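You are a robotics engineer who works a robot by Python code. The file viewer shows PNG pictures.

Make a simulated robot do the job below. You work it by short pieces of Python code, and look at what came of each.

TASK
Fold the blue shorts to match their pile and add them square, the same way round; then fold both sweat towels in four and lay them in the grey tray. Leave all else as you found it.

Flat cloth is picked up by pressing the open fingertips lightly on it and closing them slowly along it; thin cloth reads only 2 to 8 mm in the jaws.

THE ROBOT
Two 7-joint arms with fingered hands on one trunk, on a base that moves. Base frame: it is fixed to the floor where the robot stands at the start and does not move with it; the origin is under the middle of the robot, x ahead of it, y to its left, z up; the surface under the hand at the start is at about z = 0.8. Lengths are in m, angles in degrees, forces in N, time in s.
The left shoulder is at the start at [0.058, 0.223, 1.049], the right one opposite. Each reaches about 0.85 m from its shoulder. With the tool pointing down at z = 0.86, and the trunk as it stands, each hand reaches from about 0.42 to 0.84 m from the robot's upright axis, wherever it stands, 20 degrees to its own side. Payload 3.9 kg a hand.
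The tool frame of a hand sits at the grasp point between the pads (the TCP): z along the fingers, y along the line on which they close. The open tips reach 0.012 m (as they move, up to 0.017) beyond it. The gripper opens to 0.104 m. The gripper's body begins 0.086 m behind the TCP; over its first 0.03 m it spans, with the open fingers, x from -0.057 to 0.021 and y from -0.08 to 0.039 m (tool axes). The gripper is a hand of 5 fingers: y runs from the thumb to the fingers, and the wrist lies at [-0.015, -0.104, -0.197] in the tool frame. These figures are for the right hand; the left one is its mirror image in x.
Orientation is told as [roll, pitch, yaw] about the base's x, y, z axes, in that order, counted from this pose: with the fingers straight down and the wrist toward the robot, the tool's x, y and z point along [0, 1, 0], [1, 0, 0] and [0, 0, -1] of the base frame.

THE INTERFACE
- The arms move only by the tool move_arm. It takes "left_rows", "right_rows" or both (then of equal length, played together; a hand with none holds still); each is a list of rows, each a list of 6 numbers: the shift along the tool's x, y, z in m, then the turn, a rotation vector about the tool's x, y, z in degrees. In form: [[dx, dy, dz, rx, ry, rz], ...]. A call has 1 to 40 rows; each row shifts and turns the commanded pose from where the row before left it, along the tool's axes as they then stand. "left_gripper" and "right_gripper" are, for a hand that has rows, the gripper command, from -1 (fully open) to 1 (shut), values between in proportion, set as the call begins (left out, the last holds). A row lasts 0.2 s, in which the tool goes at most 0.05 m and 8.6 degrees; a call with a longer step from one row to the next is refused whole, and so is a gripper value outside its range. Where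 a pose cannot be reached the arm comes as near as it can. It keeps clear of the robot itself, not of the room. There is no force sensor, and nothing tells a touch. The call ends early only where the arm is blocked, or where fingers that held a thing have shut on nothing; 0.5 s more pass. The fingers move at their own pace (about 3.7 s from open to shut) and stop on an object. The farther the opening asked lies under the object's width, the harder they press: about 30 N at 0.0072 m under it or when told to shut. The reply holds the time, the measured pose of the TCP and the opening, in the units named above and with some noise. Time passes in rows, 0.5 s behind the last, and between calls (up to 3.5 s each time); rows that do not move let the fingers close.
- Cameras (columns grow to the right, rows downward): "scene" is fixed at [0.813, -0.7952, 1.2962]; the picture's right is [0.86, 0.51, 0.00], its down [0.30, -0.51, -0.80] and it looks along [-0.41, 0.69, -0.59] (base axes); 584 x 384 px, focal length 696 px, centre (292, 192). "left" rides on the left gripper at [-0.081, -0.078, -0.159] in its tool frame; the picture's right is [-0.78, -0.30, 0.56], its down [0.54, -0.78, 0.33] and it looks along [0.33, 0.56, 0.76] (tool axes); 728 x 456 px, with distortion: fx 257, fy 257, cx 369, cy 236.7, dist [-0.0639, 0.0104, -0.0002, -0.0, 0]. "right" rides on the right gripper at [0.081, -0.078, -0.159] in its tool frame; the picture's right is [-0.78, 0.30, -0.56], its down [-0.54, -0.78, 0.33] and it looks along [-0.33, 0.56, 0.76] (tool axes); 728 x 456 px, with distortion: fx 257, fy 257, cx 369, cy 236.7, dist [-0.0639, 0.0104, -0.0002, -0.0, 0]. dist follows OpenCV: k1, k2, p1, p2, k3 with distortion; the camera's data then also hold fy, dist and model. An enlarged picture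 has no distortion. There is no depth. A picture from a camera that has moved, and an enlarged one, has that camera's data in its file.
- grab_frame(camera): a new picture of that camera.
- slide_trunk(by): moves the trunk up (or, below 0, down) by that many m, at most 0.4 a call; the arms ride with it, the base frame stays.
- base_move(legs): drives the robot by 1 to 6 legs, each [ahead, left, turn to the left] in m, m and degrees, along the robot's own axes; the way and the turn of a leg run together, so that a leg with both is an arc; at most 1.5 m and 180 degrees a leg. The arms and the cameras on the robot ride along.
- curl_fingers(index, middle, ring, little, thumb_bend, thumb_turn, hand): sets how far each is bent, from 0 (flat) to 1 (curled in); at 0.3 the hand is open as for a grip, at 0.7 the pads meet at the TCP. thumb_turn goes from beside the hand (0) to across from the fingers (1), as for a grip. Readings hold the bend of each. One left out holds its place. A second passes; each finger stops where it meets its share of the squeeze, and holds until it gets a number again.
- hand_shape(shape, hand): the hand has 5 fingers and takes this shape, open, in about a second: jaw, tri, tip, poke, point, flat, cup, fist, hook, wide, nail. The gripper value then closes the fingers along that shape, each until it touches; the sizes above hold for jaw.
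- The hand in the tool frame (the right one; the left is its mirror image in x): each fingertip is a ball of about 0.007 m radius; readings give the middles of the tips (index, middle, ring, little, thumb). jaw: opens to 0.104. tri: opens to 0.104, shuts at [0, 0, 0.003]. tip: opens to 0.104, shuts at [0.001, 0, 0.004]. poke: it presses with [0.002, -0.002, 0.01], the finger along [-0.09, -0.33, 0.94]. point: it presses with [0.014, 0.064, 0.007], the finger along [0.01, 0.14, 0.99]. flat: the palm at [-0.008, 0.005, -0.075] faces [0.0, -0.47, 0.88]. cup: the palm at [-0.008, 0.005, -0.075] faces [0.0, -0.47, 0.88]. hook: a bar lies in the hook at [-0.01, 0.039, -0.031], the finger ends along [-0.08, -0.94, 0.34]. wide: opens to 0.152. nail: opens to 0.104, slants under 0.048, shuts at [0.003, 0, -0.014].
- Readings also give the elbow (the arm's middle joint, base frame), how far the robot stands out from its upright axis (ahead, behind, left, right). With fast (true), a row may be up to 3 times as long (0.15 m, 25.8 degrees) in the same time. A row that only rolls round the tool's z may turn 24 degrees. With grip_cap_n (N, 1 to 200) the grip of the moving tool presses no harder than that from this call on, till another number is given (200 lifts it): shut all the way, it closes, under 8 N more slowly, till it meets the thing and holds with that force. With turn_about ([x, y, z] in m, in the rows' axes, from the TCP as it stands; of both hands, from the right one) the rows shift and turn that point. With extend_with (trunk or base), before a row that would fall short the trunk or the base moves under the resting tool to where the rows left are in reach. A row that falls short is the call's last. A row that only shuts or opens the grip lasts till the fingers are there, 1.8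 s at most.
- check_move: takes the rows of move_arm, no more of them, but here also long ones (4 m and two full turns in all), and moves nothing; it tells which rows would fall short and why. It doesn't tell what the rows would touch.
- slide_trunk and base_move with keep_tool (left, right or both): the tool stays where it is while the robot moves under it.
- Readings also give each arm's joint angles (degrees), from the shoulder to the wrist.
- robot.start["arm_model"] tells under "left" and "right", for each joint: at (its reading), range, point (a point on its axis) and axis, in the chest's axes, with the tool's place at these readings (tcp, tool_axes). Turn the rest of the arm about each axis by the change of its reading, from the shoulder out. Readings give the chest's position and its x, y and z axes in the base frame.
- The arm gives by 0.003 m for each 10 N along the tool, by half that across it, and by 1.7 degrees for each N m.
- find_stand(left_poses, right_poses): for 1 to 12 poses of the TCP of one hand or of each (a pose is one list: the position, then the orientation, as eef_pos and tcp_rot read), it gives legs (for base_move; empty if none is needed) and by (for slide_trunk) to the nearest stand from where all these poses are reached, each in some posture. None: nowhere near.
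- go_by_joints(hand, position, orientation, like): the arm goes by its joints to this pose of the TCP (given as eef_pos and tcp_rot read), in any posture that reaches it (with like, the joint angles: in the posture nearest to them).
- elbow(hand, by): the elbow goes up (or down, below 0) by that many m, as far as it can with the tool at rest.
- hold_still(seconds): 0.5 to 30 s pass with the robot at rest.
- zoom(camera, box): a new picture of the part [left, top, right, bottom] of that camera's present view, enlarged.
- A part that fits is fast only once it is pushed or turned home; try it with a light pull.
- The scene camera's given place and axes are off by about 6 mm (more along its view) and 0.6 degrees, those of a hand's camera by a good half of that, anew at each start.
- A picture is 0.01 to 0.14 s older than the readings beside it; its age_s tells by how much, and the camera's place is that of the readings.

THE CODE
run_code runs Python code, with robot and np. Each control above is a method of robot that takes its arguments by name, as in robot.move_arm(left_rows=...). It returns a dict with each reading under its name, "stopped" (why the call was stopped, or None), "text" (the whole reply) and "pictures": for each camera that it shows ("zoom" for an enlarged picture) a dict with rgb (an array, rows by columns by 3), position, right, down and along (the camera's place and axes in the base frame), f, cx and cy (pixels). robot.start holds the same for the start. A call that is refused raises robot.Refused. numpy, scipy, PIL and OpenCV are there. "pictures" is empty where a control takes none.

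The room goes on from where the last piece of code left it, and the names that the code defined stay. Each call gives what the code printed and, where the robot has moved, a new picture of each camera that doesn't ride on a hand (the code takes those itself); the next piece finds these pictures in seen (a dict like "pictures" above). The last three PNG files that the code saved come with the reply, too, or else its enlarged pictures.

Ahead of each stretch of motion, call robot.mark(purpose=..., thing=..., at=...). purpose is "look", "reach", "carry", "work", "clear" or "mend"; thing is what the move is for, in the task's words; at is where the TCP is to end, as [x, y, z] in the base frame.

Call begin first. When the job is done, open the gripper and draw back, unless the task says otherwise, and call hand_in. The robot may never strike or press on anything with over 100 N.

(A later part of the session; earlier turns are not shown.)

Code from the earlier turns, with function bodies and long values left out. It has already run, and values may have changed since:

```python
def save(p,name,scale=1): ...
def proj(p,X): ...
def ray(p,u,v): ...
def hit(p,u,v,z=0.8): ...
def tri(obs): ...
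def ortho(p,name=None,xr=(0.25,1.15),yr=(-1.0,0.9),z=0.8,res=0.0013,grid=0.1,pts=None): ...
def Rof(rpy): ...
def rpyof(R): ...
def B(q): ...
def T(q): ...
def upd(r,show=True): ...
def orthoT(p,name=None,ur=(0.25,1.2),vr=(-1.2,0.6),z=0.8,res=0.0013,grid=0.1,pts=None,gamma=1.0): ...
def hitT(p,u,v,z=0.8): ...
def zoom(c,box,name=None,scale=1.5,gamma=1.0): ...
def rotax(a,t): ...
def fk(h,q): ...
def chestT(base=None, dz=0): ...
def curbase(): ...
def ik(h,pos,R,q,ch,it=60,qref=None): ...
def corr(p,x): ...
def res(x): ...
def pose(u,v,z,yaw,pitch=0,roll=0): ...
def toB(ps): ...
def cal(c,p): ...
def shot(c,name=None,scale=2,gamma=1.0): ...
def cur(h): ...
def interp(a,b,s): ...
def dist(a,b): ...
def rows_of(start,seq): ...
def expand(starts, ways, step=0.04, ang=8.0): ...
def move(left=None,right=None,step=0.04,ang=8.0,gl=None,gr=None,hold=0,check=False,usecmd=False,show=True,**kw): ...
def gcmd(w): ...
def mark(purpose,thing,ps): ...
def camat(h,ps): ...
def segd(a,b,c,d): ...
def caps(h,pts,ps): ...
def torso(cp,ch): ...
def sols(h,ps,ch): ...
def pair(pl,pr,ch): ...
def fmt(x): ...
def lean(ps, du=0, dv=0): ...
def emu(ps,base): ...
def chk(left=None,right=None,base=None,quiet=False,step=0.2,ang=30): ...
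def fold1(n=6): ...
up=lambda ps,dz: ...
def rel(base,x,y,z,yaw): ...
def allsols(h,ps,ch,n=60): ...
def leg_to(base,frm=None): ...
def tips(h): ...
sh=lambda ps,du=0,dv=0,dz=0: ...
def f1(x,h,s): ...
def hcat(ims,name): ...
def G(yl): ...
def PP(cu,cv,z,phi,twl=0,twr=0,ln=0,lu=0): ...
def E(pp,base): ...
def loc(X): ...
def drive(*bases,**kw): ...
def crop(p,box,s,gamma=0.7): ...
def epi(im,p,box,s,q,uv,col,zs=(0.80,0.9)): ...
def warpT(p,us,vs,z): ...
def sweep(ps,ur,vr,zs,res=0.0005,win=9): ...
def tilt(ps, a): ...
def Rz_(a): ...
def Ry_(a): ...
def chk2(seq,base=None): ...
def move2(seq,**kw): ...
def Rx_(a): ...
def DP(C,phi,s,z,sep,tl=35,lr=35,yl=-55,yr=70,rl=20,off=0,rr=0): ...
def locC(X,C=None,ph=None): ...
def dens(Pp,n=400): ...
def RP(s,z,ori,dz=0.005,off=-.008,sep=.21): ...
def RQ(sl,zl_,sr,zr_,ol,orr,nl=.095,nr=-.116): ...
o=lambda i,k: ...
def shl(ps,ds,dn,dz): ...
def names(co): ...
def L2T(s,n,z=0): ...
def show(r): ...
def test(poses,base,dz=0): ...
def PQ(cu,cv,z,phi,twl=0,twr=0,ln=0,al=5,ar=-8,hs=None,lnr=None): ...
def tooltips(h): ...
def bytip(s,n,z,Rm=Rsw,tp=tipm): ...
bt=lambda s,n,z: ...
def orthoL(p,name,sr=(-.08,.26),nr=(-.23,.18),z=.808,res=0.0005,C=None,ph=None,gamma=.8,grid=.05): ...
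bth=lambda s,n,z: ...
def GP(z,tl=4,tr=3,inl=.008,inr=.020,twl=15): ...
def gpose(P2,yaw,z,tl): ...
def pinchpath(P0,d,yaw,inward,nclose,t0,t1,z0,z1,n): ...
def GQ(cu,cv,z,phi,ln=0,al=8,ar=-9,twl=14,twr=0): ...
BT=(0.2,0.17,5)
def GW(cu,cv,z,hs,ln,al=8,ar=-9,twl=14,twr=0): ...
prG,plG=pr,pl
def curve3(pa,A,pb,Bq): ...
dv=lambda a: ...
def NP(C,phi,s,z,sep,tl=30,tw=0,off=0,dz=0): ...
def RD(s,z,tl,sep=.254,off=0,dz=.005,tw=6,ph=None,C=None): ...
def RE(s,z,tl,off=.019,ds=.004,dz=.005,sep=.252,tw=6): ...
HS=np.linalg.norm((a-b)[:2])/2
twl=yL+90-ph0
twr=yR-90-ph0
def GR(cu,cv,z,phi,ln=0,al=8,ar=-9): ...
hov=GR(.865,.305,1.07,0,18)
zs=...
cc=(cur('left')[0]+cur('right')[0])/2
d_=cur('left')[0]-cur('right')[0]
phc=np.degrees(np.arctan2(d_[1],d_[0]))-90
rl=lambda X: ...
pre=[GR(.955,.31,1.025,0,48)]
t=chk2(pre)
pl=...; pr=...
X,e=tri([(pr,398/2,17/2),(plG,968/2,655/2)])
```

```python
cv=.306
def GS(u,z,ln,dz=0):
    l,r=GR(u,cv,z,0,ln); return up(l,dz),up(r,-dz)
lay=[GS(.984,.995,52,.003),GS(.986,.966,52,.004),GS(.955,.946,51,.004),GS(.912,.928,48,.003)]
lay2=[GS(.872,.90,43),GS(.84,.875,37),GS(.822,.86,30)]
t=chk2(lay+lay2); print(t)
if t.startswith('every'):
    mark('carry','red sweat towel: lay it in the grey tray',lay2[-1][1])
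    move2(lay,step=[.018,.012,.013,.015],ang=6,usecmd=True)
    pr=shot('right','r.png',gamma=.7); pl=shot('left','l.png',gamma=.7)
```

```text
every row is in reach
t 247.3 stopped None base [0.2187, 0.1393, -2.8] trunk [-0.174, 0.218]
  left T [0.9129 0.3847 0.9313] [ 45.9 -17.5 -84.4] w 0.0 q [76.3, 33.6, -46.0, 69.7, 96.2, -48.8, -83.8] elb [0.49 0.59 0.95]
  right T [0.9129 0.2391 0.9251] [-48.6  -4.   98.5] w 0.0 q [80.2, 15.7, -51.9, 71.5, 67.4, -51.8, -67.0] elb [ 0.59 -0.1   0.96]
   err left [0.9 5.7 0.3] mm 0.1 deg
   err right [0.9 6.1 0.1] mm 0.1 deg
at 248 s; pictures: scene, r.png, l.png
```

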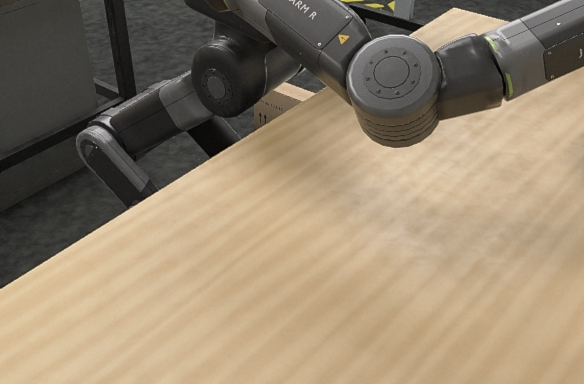

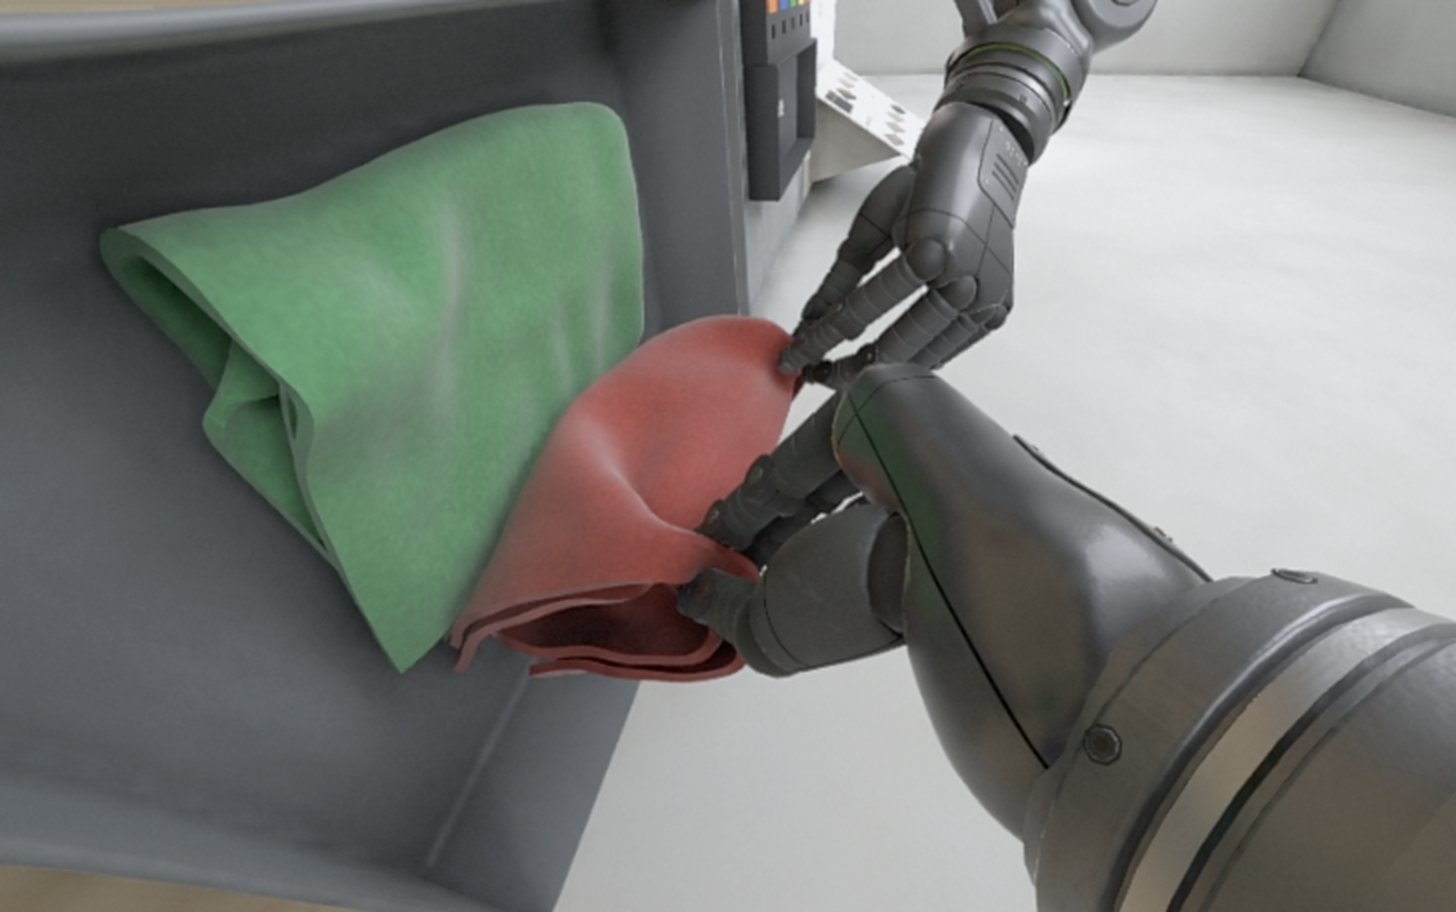

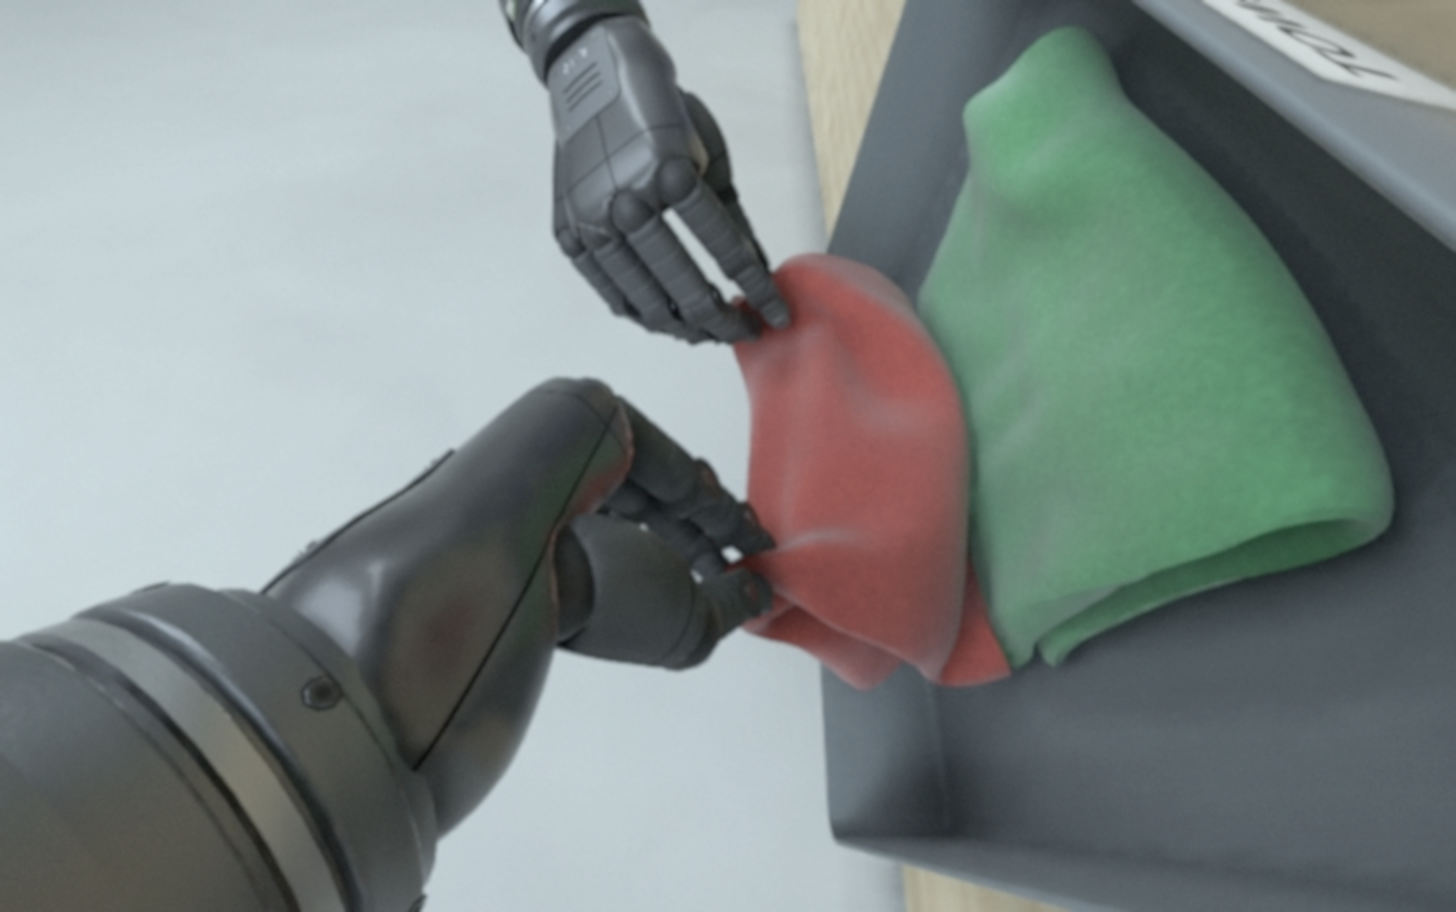

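```python
zl=cal('left',zoom('left',[420,260,560,365],'zl.png',scale=2,gamma=0.55))
zr=cal('right',zoom('right',[190,260,350,360],'zr.png',scale=2,gamma=0.55))
for z in (.82,.835,.85): print(z,'tip',hitT(pl,1010/2,675/2,z).round(3),'knee',hitT(pl,938/2,683/2,z).round(3),'far crease',hitT(pl,866/2,688/2,z).round(3))
```

```text
0.82 tip [0.932 0.417 0.82 ] knee [0.993 0.409 0.82 ] far crease [1.094 0.394 0.82 ]
0.835 tip [0.911 0.422 0.835] knee [0.965 0.415 0.835] far crease [1.055 0.401 0.835]
0.85 tip [0.889 0.426 0.85 ] knee [0.937 0.42  0.85 ] far crease [1.016 0.409 0.85 ]
at 248 s; pictures: zl.png, zr.png
```

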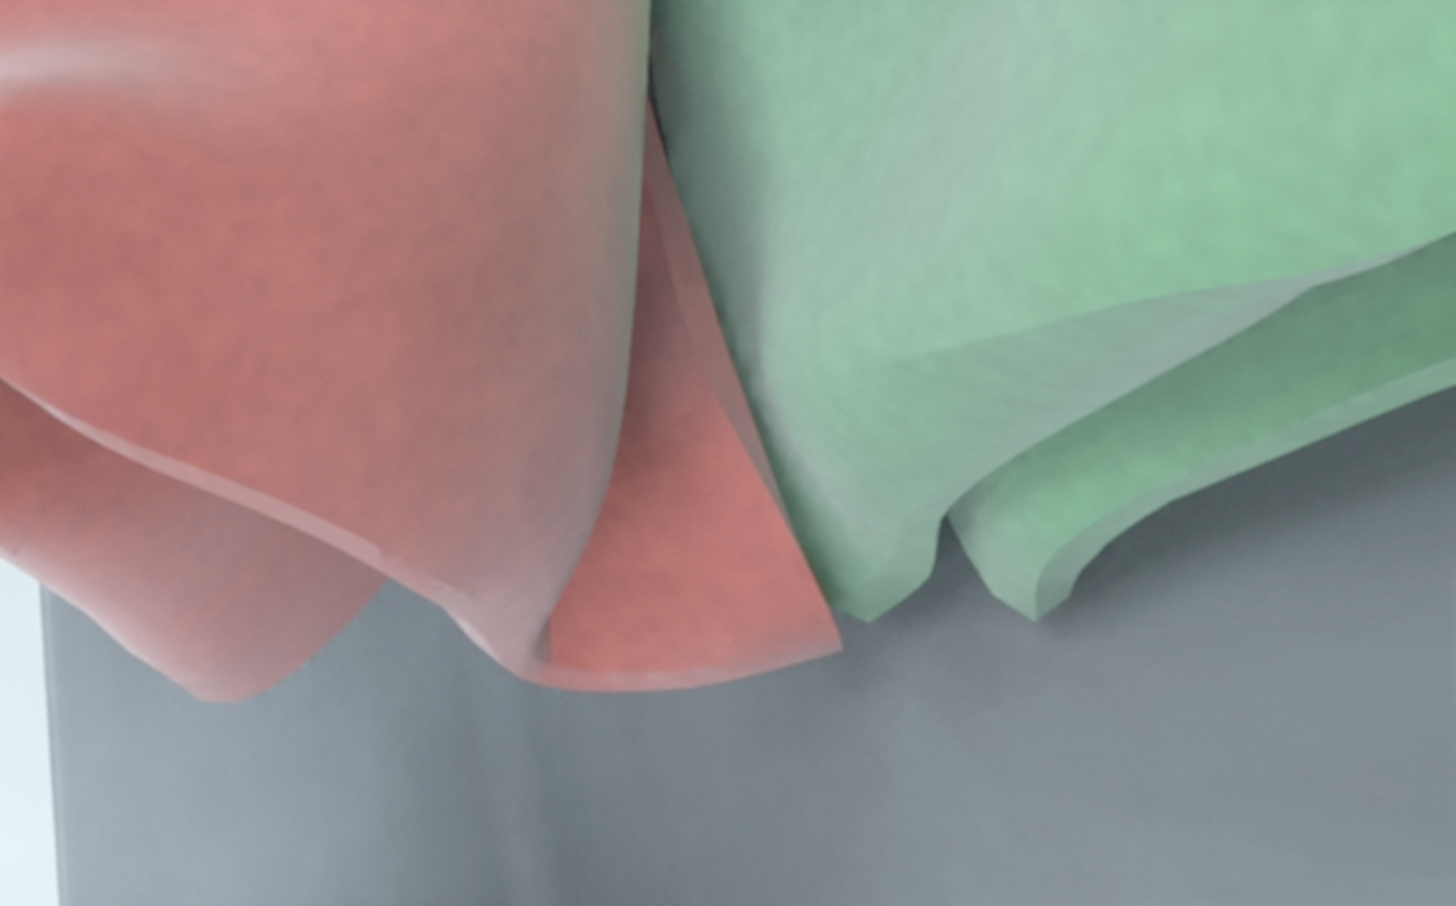

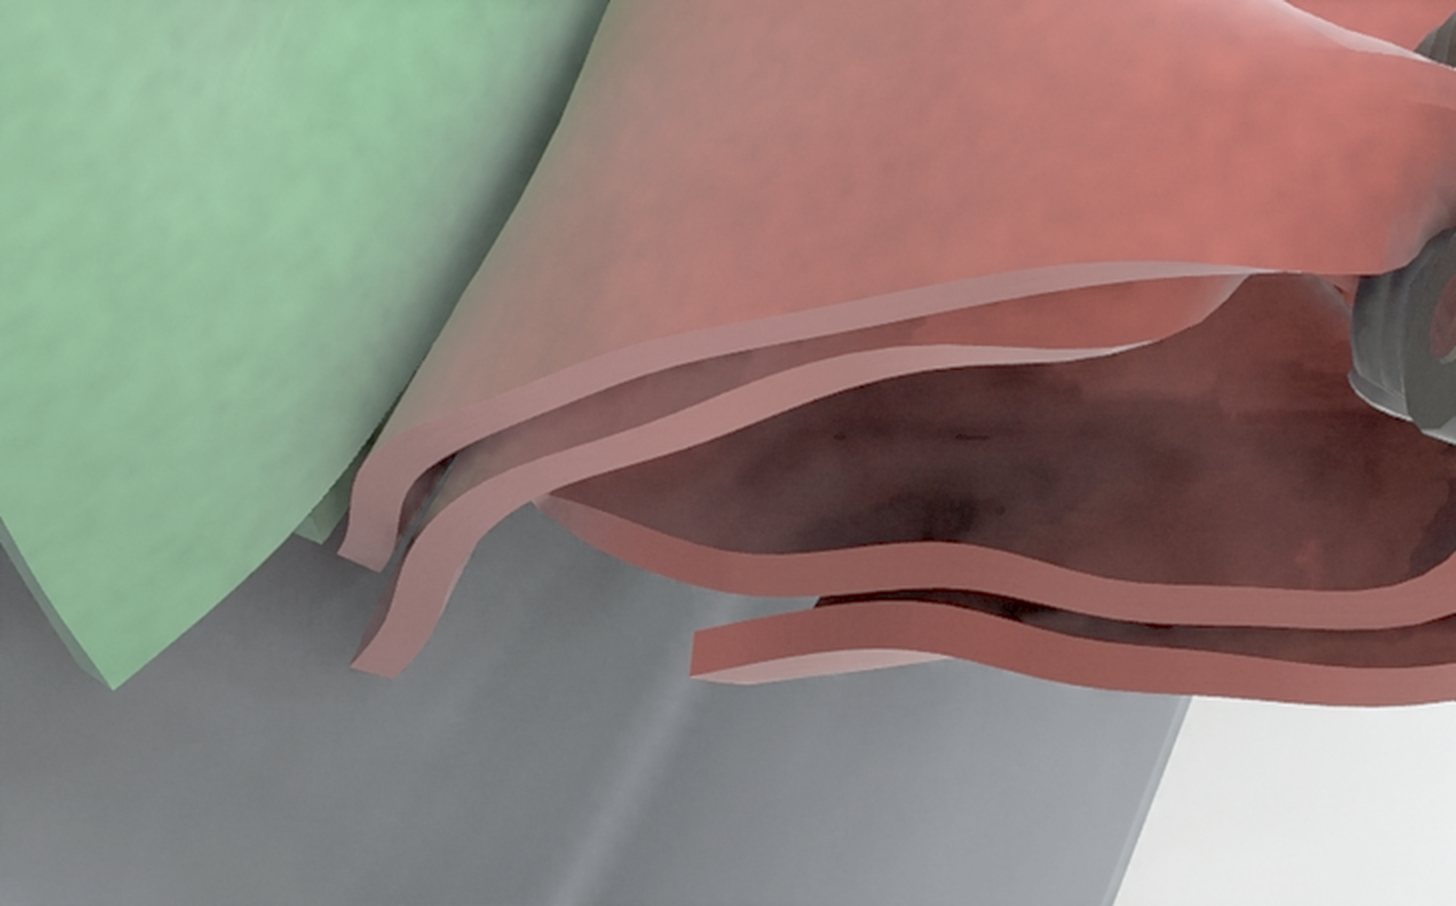

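```python
st=[GS(.88,.949,48,.009),GS(.842,.93,46,.010)]
t=chk2(st); print(t)
if t.startswith('every'):
    move2(st,step=[.012,.013],ang=6,usecmd=True)
    pr=shot('right','r.png',gamma=.7); pl=shot('left','l.png',gamma=.7)
    zl=cal('left',zoom('left',[400,260,540,365],'zl.png',scale=1.5,gamma=0.55))
```

```text
every row is in reach
t 250.3 stopped None base [0.2187, 0.1393, -2.8] trunk [-0.174, 0.218]
  left T [0.8427 0.3849 0.9408] [ 44.4 -17.6 -83.9] w 0.0 q [72.4, 44.7, -46.9, 89.9, 93.1, -46.5, -69.4] elb [0.44 0.63 0.95]
  right T [0.8434 0.2392 0.9199] [-46.7  -4.2  98.3] w 0.0 q [75.8, 21.3, -52.7, 90.3, 60.2, -56.2, -51.9] elb [ 0.58 -0.13  0.94]
   err left [0.7 5.9 0.8] mm 0.6 deg
   err right [ 1.4  6.2 -0.1] mm 0.2 deg
at 250 s; pictures: scene, r.png, l.png, zl.png
```

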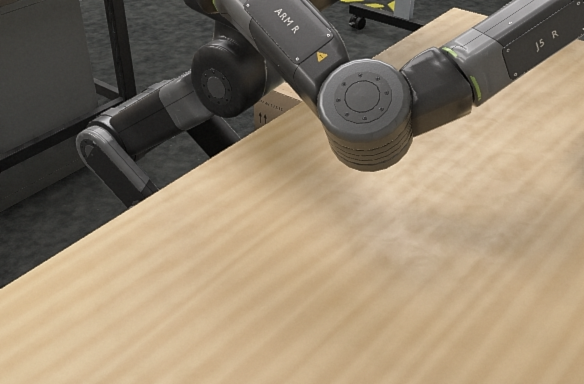

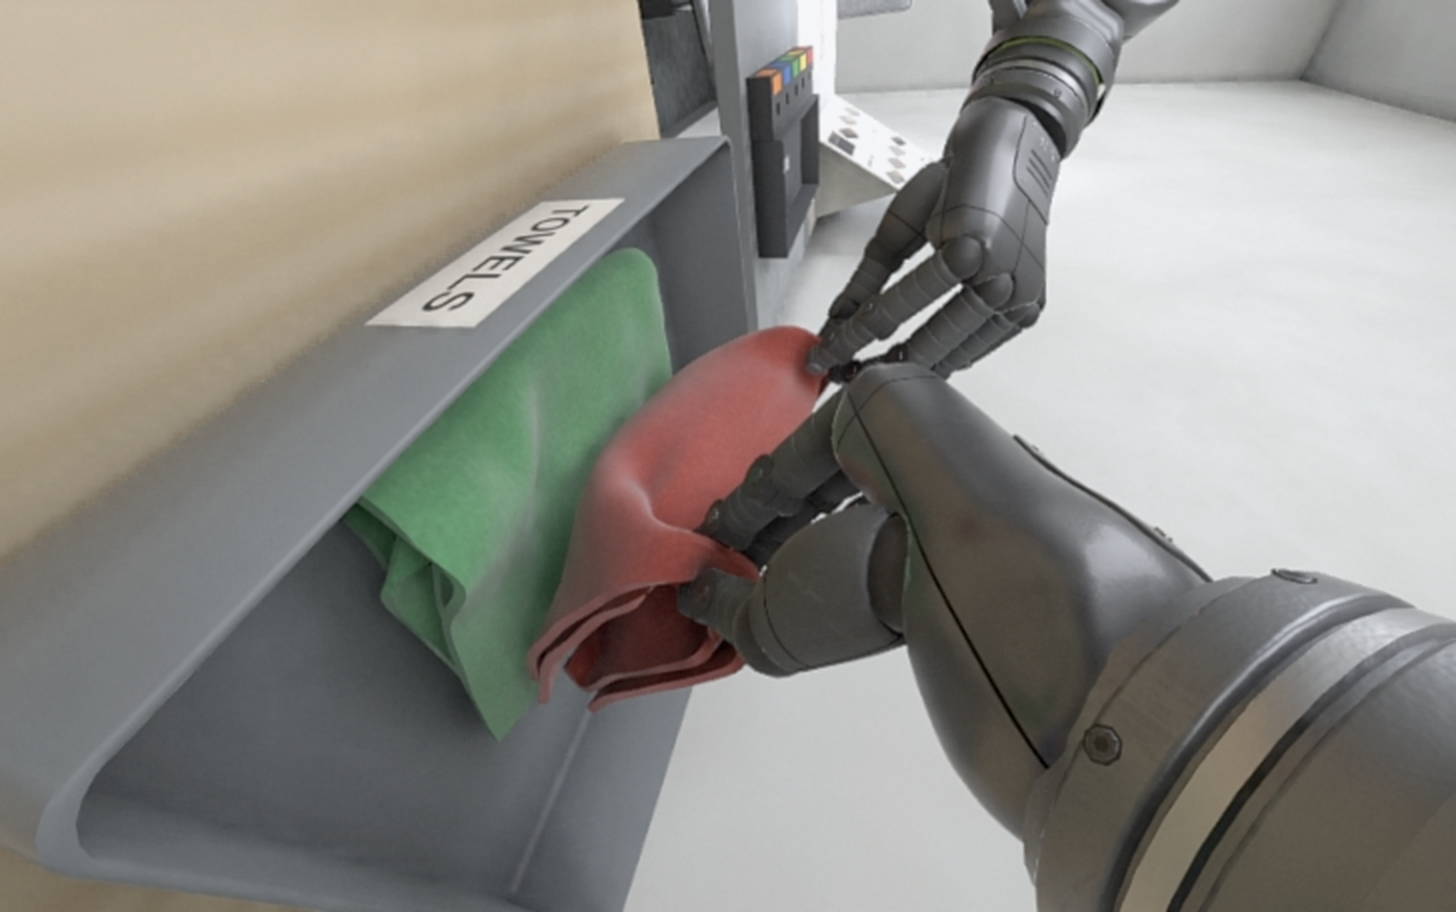

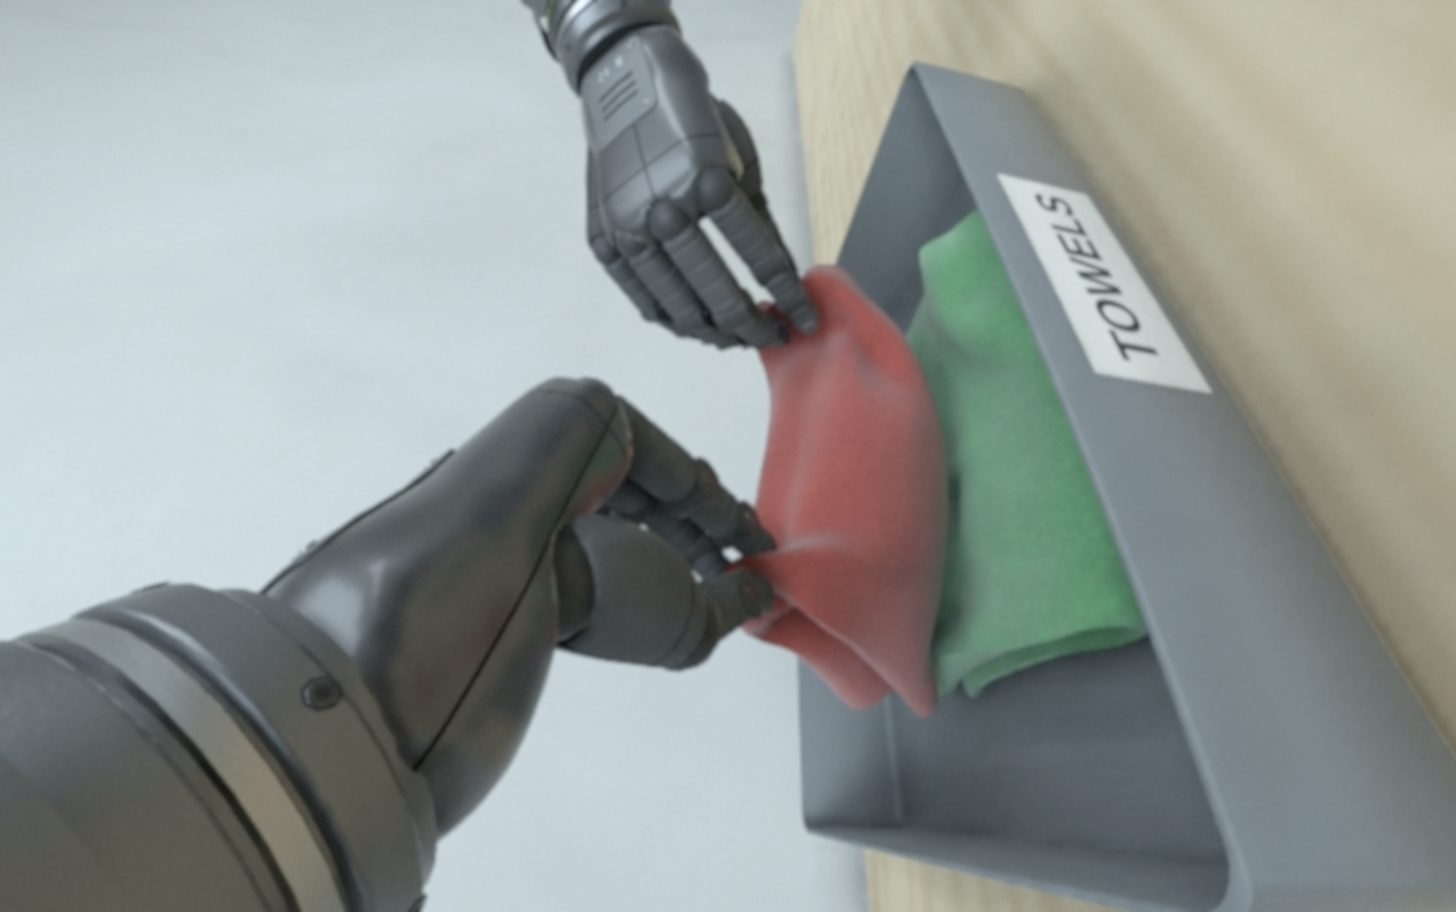

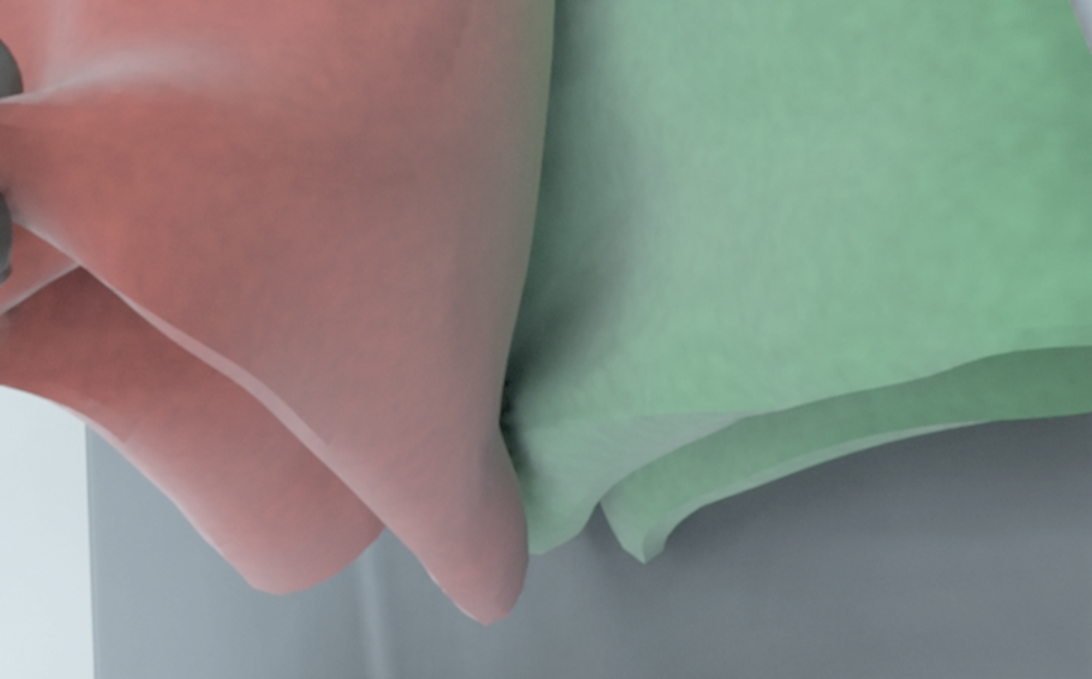

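```python
for z in (.82,.83,.84): print(z,'left tip',hitT(pl,928/2,714/2,z).round(3),'right outer',hitT(pr,533/2,672/2,z).round(3),'right inner',hitT(pr,543/2,702/2,z).round(3),'| top inner',hitT(pr,570/2,675/2,z+.01).round(3),'top outer',hitT(pr,593/2,709/2,z+.03).round(3),'top crease',hitT(pl,862/2,708/2,z+.03).round(3))
print('green',hitT(pl,942/2,696/2,.822).round(3),hitT(pl,974/2,697/2,.815).round(3),hitT(pr,500/2,741/2,.817).round(3))
zr=cal('right',zoom('right',[230,270,390,380],'zr.png',scale=1.5,gamma=0.55))
```

```text
0.82 left tip [0.948 0.42  0.82 ] right outer [0.914 0.208 0.82 ] right inner [0.935 0.202 0.82 ] | top inner [0.93  0.216 0.83 ] top outer [0.929 0.203 0.85 ] top crease [0.969 0.415 0.85 ]
0.83 left tip [0.93  0.423 0.83 ] right outer [0.898 0.203 0.83 ] right inner [0.918 0.197 0.83 ] | top inner [0.912 0.21  0.84 ] top outer [0.907 0.197 0.86 ] top crease [0.944 0.419 0.86 ]
0.84 left tip [0.911 0.425 0.84 ] right outer [0.882 0.198 0.84 ] right inner [0.9   0.193 0.84 ] | top inner [0.894 0.204 0.85 ] top outer [0.886 0.191 0.87 ] top crease [0.919 0.422 0.87 ]
green [0.927 0.414 0.822] [0.909 0.417 0.815] [0.921 0.177 0.817]
at 250 s; pictures: zr.png
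```

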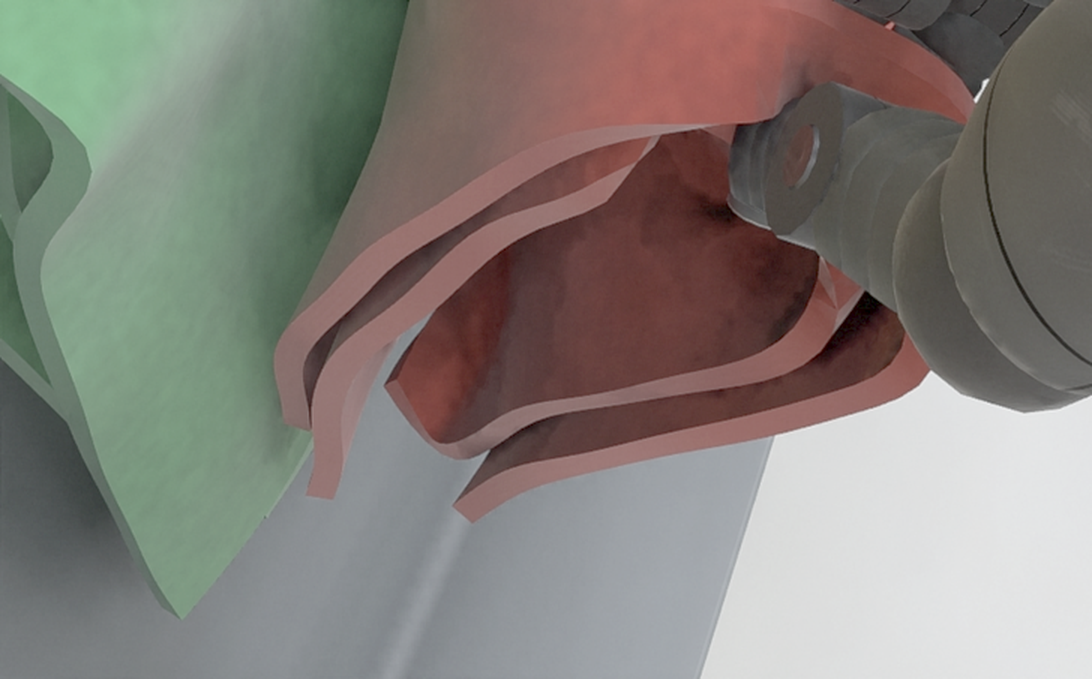

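```python
lay2=[GS(.82,.908,40,.007),GS(.803,.884,32,.003),GS(.796,.868,25,0)]
t=chk2(lay2); print(t)
if t.startswith('every'):
    mark('carry','red sweat towel: lay it in the grey tray',lay2[-1][1])
    move2(lay2,step=[.012,.012,.008],ang=4,usecmd=True)
    pr=shot('right','r.png',gamma=.7); pl=shot('left','l.png',gamma=.7)
    zr=cal('right',zoom('right',[280,250,440,420],'zr.png',scale=1.5,gamma=0.55))
```

```text
every row is in reach
t 252.6 stopped None base [0.2187, 0.1393, -2.8] trunk [-0.174, 0.218]
  left T [0.7965 0.3849 0.8689] [ 22.6 -14.1 -77.9] w 0.0 q [71.6, 45.3, -50.8, 88.5, 96.1, -57.8, -58.8] elb [0.44 0.64 0.95]
  right T [0.7966 0.2391 0.8684] [-25.5  -7.   96.2] w 0.0 q [73.7, 20.2, -51.9, 87.3, 71.7, -65.3, -45.9] elb [ 0.57 -0.12  0.92]
   err left [0.5 5.9 0.9] mm 0.3 deg
   err right [0.6 6.1 0.4] mm 0.1 deg
at 253 s; pictures: scene, r.png, l.png, zr.png
```

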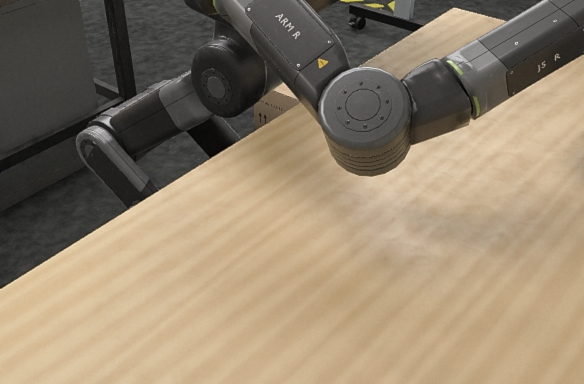

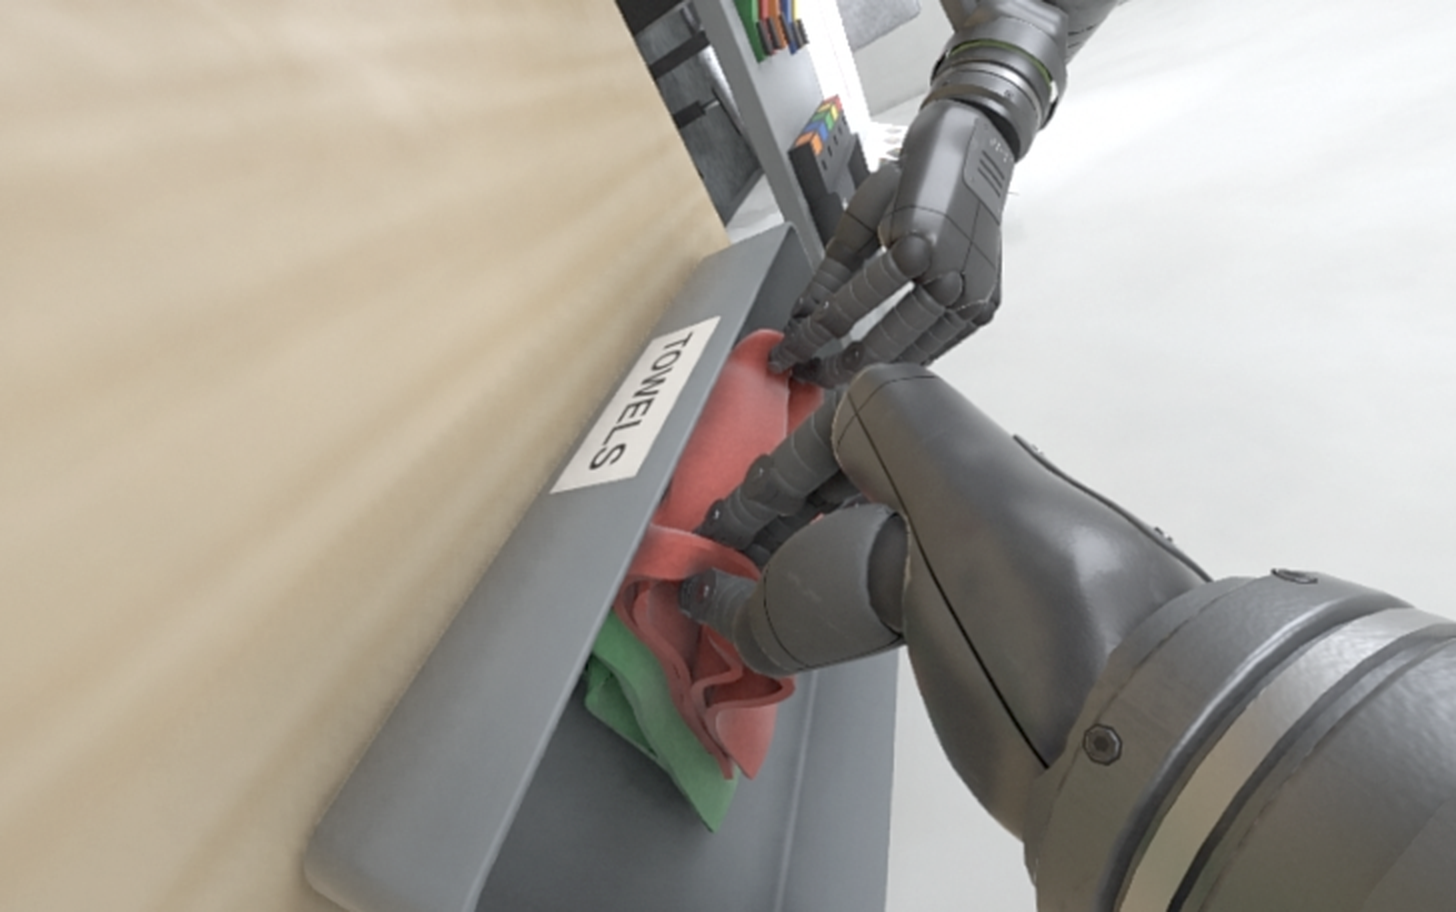

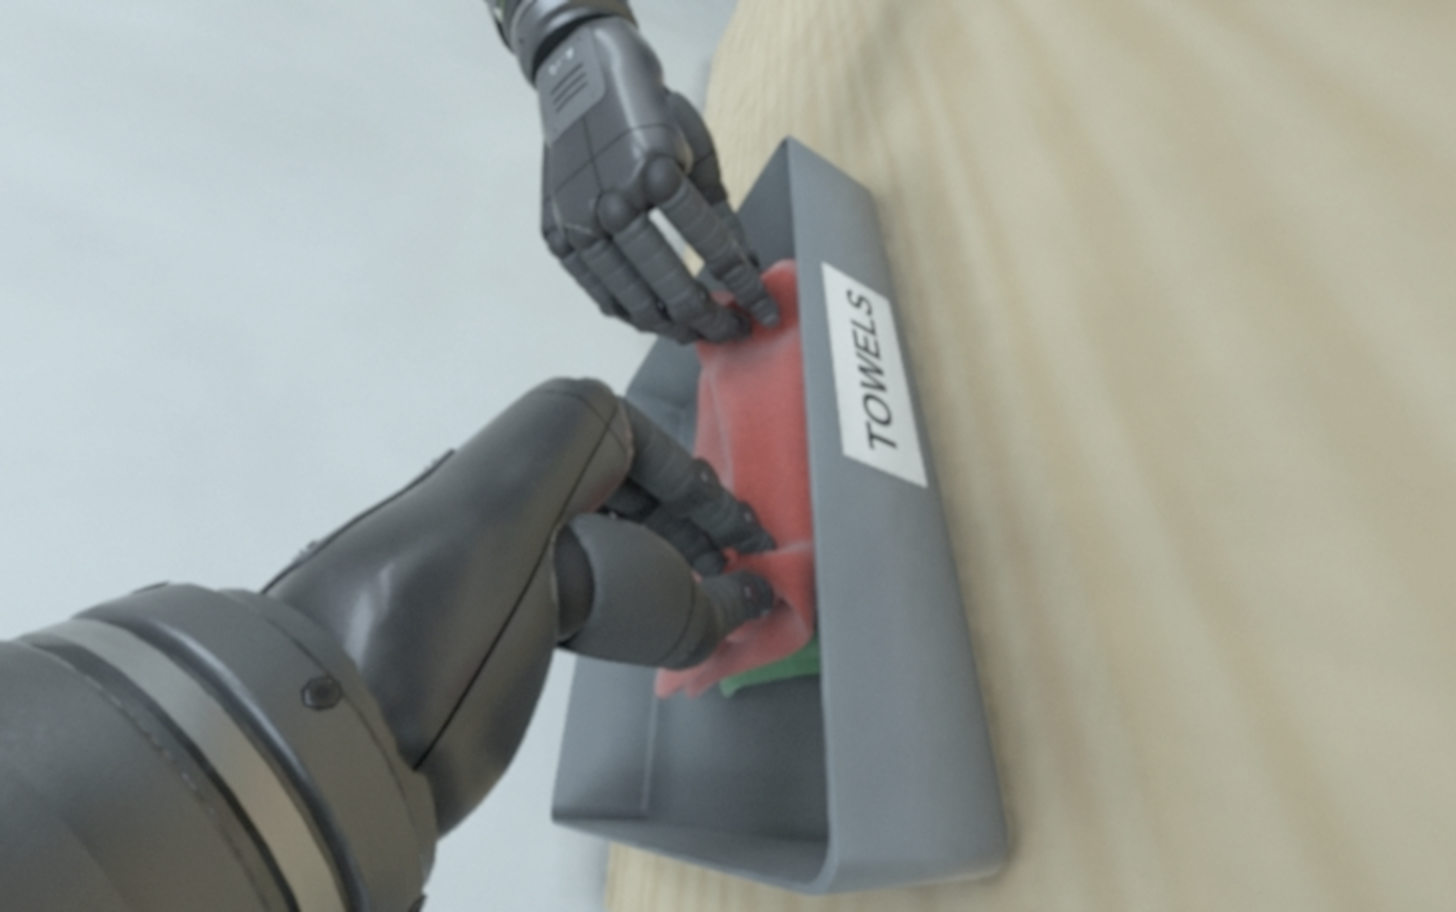

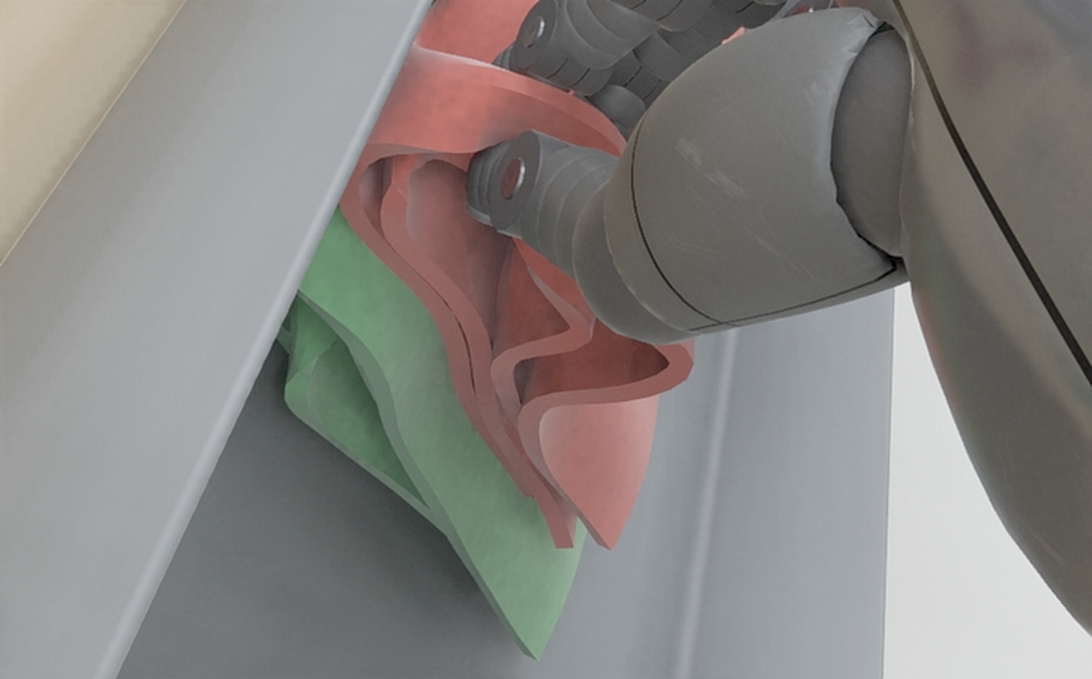

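```python
def GX(u,z,hs,ln,tl=None,tr=None,v=None): return PQ(u,cv if v is None else v,z,0,twl if tl is None else tl,twr if tr is None else tr,ln,8,-9,hs=hs)
rel1=[GX(.798,.876,HS+.016,23)]
rel2=[GX(.798,.915,HS+.028,20),GX(.83,1.01,HS+.05,18,25,-10,v=.30)]
print(chk2(rel1+rel2))
mark('clear','red sweat towel',rel2[-1][1])
move2(rel1,step=.0032,gl=gcmd(.036),gr=gcmd(.036),usecmd=True)
move2(rel2,step=[.018,.035],usecmd=True)
pr=shot('right','r.png',gamma=.7); pl=shot('left','l.png',gamma=.7)
```

```text
every row is in reach
t 254.3 stopped None base [0.2187, 0.1393, -2.8] trunk [-0.174, 0.218]
  left T [0.7986 0.3999 0.8765] [ 20.6 -14.  -77.5] w 0.0375 q [72.9, 45.3, -49.8, 85.3, 98.6, -61.3, -60.4] elb [0.44 0.64 0.95]
  right T [0.7989 0.2231 0.8764] [-24.   -7.3  96. ] w 0.037 q [74.3, 21.7, -50.4, 86.8, 74.7, -67.2, -47.1] elb [ 0.57 -0.13  0.93]
   err left [0.6 4.9 0.5] mm 0.5 deg
   err right [0.9 6.1 0.4] mm 0.4 deg
t 256.1 stopped None base [0.2187, 0.1393, -2.8] trunk [-0.174, 0.218]
  left T [0.8297 0.4284 1.0103] [ 13.5 -14.7 -68. ] w 0.0375 q [92.3, 39.4, -49.8, 69.1, 99.9, -75.7, -49.4] elb [0.48 0.61 1.03]
  right T [0.8302 0.1827 1.0103] [-16.5 -11.6  83.1] w 0.0355 q [89.0, 21.7, -44.8, 77.5, 80.8, -77.1, -34.9] elb [ 0.59 -0.13  1.01]
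   err left [-0.3  5.4  0.3] mm 0.2 deg
   err right [0.2 5.7 0.3] mm 0.1 deg
at 256 s; pictures: scene, r.png, l.png
```

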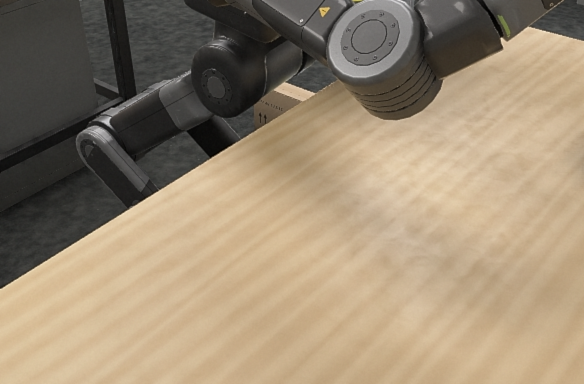

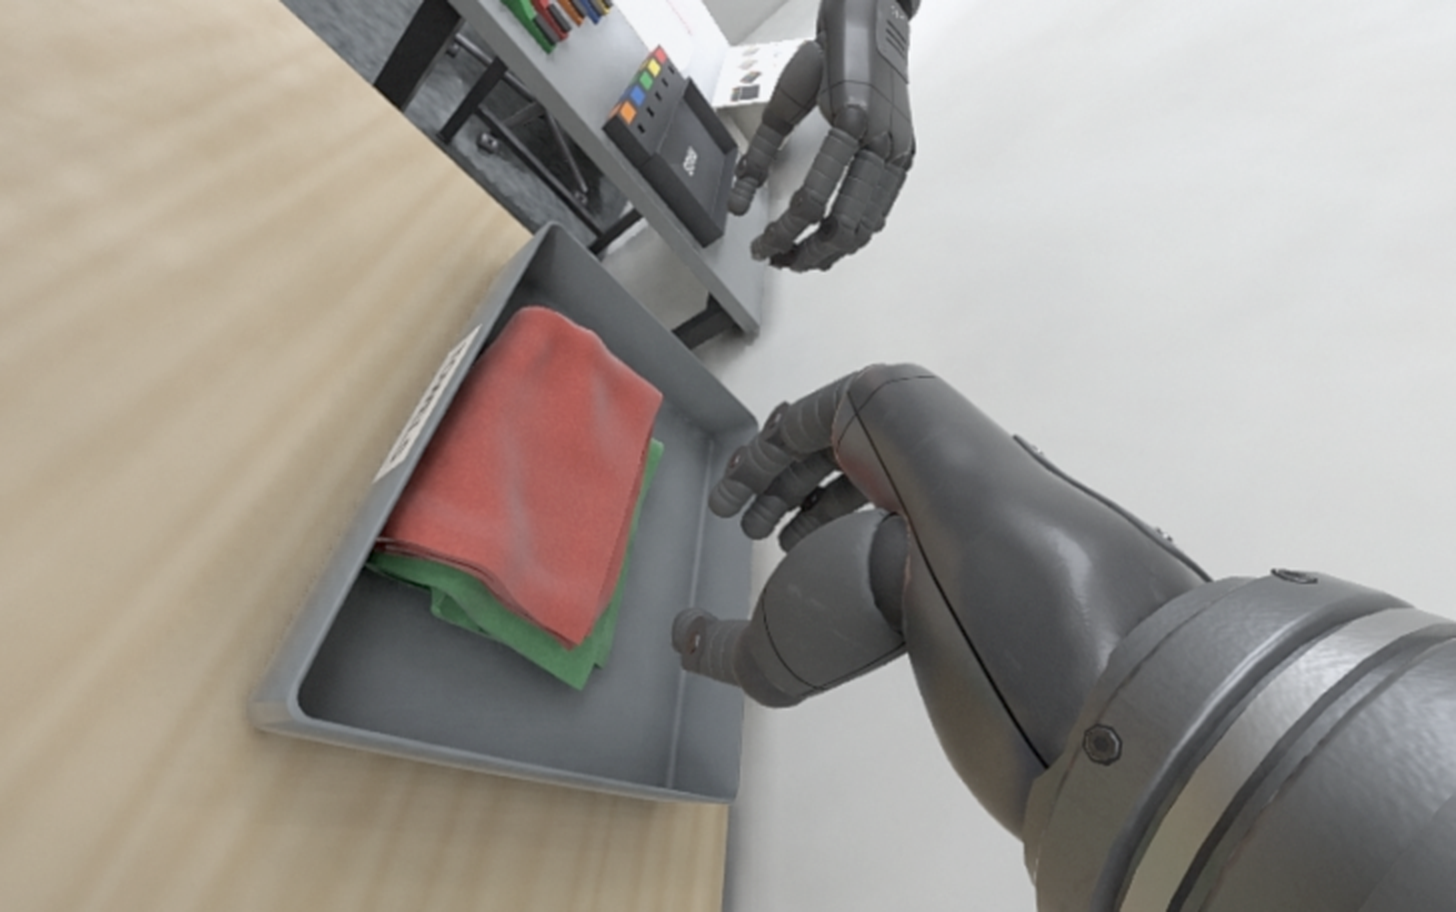

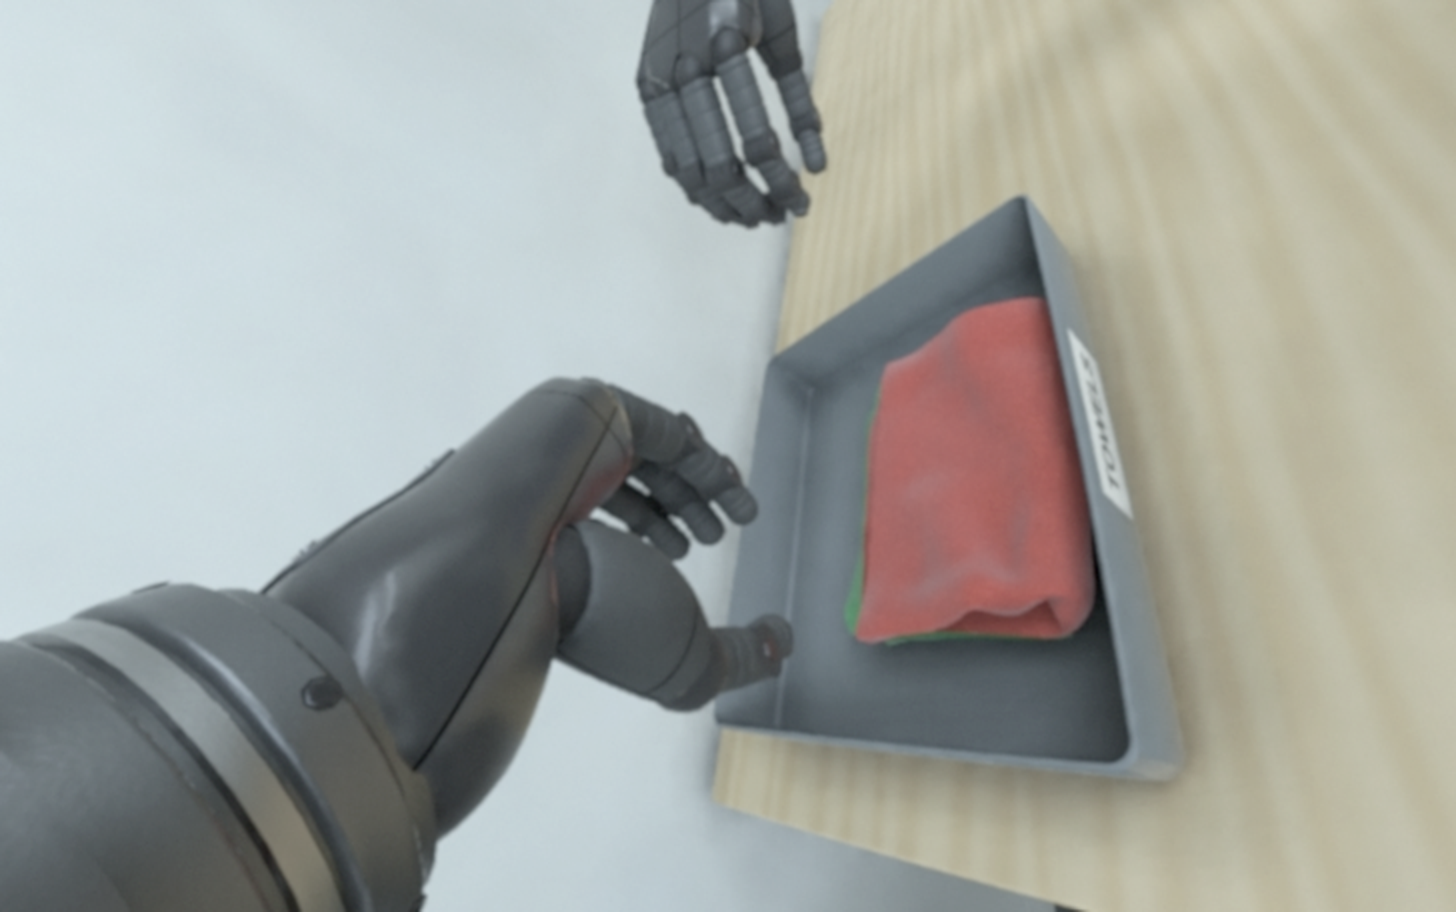

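```python
zr=cal('right',zoom('right',[170,240,335,355],'zr.png',scale=2,gamma=0.55))
zl=cal('left',zoom('left',[410,250,560,340],'zl.png',scale=2,gamma=0.55))
orthoT(pr,'o2.png',(.72,1.06),(.10,.50),z=.845,res=.0005,grid=.05,gamma=.6)
for nm,obs in [('red far right',[(pr,575/2,646/2),(pl,886/2,364/2)]),('red far left',[(pr,662/2,396/2),(pl,858/2,636/2)]),('red arch right',[(pr,478/2,570/2),(pl,958/2,317/2)]),('red near left',[(pr,532/2,307/2),(pl,1078/2,615/2)]),('tray near right',[(pr,299/2,705/2),(pl,1023/2,199/2)]),('tray near left',[(pr,552/2,225/2),(pl,1128/2,757/2)])]:
    X,e=tri(obs); print(nm,T(X).round(3),e)
```

```text
red far right [0.887 0.192 0.847] [array([3.8, 0.4]), array([ 2.9, -0.3])]
red far left [0.901 0.417 0.857] [array([1.3, 0.2]), array([1.8, 0.1])]
red arch right [0.808 0.204 0.865] [array([6.9, 1.4]), array([ 5.2, -1.4])]
red near left [0.775 0.412 0.843] [array([1.4, 0.6]), array([ 2.4, -0.1])]
tray near right [0.756 0.125 0.866] [array([2.7, 0.4]), array([ 1.3, -0.7])]
tray near left [0.755 0.475 0.866] [array([2. , 1.1]), array([5. , 0.2])]
at 256 s; pictures: zr.png, zl.png, o2.png
```

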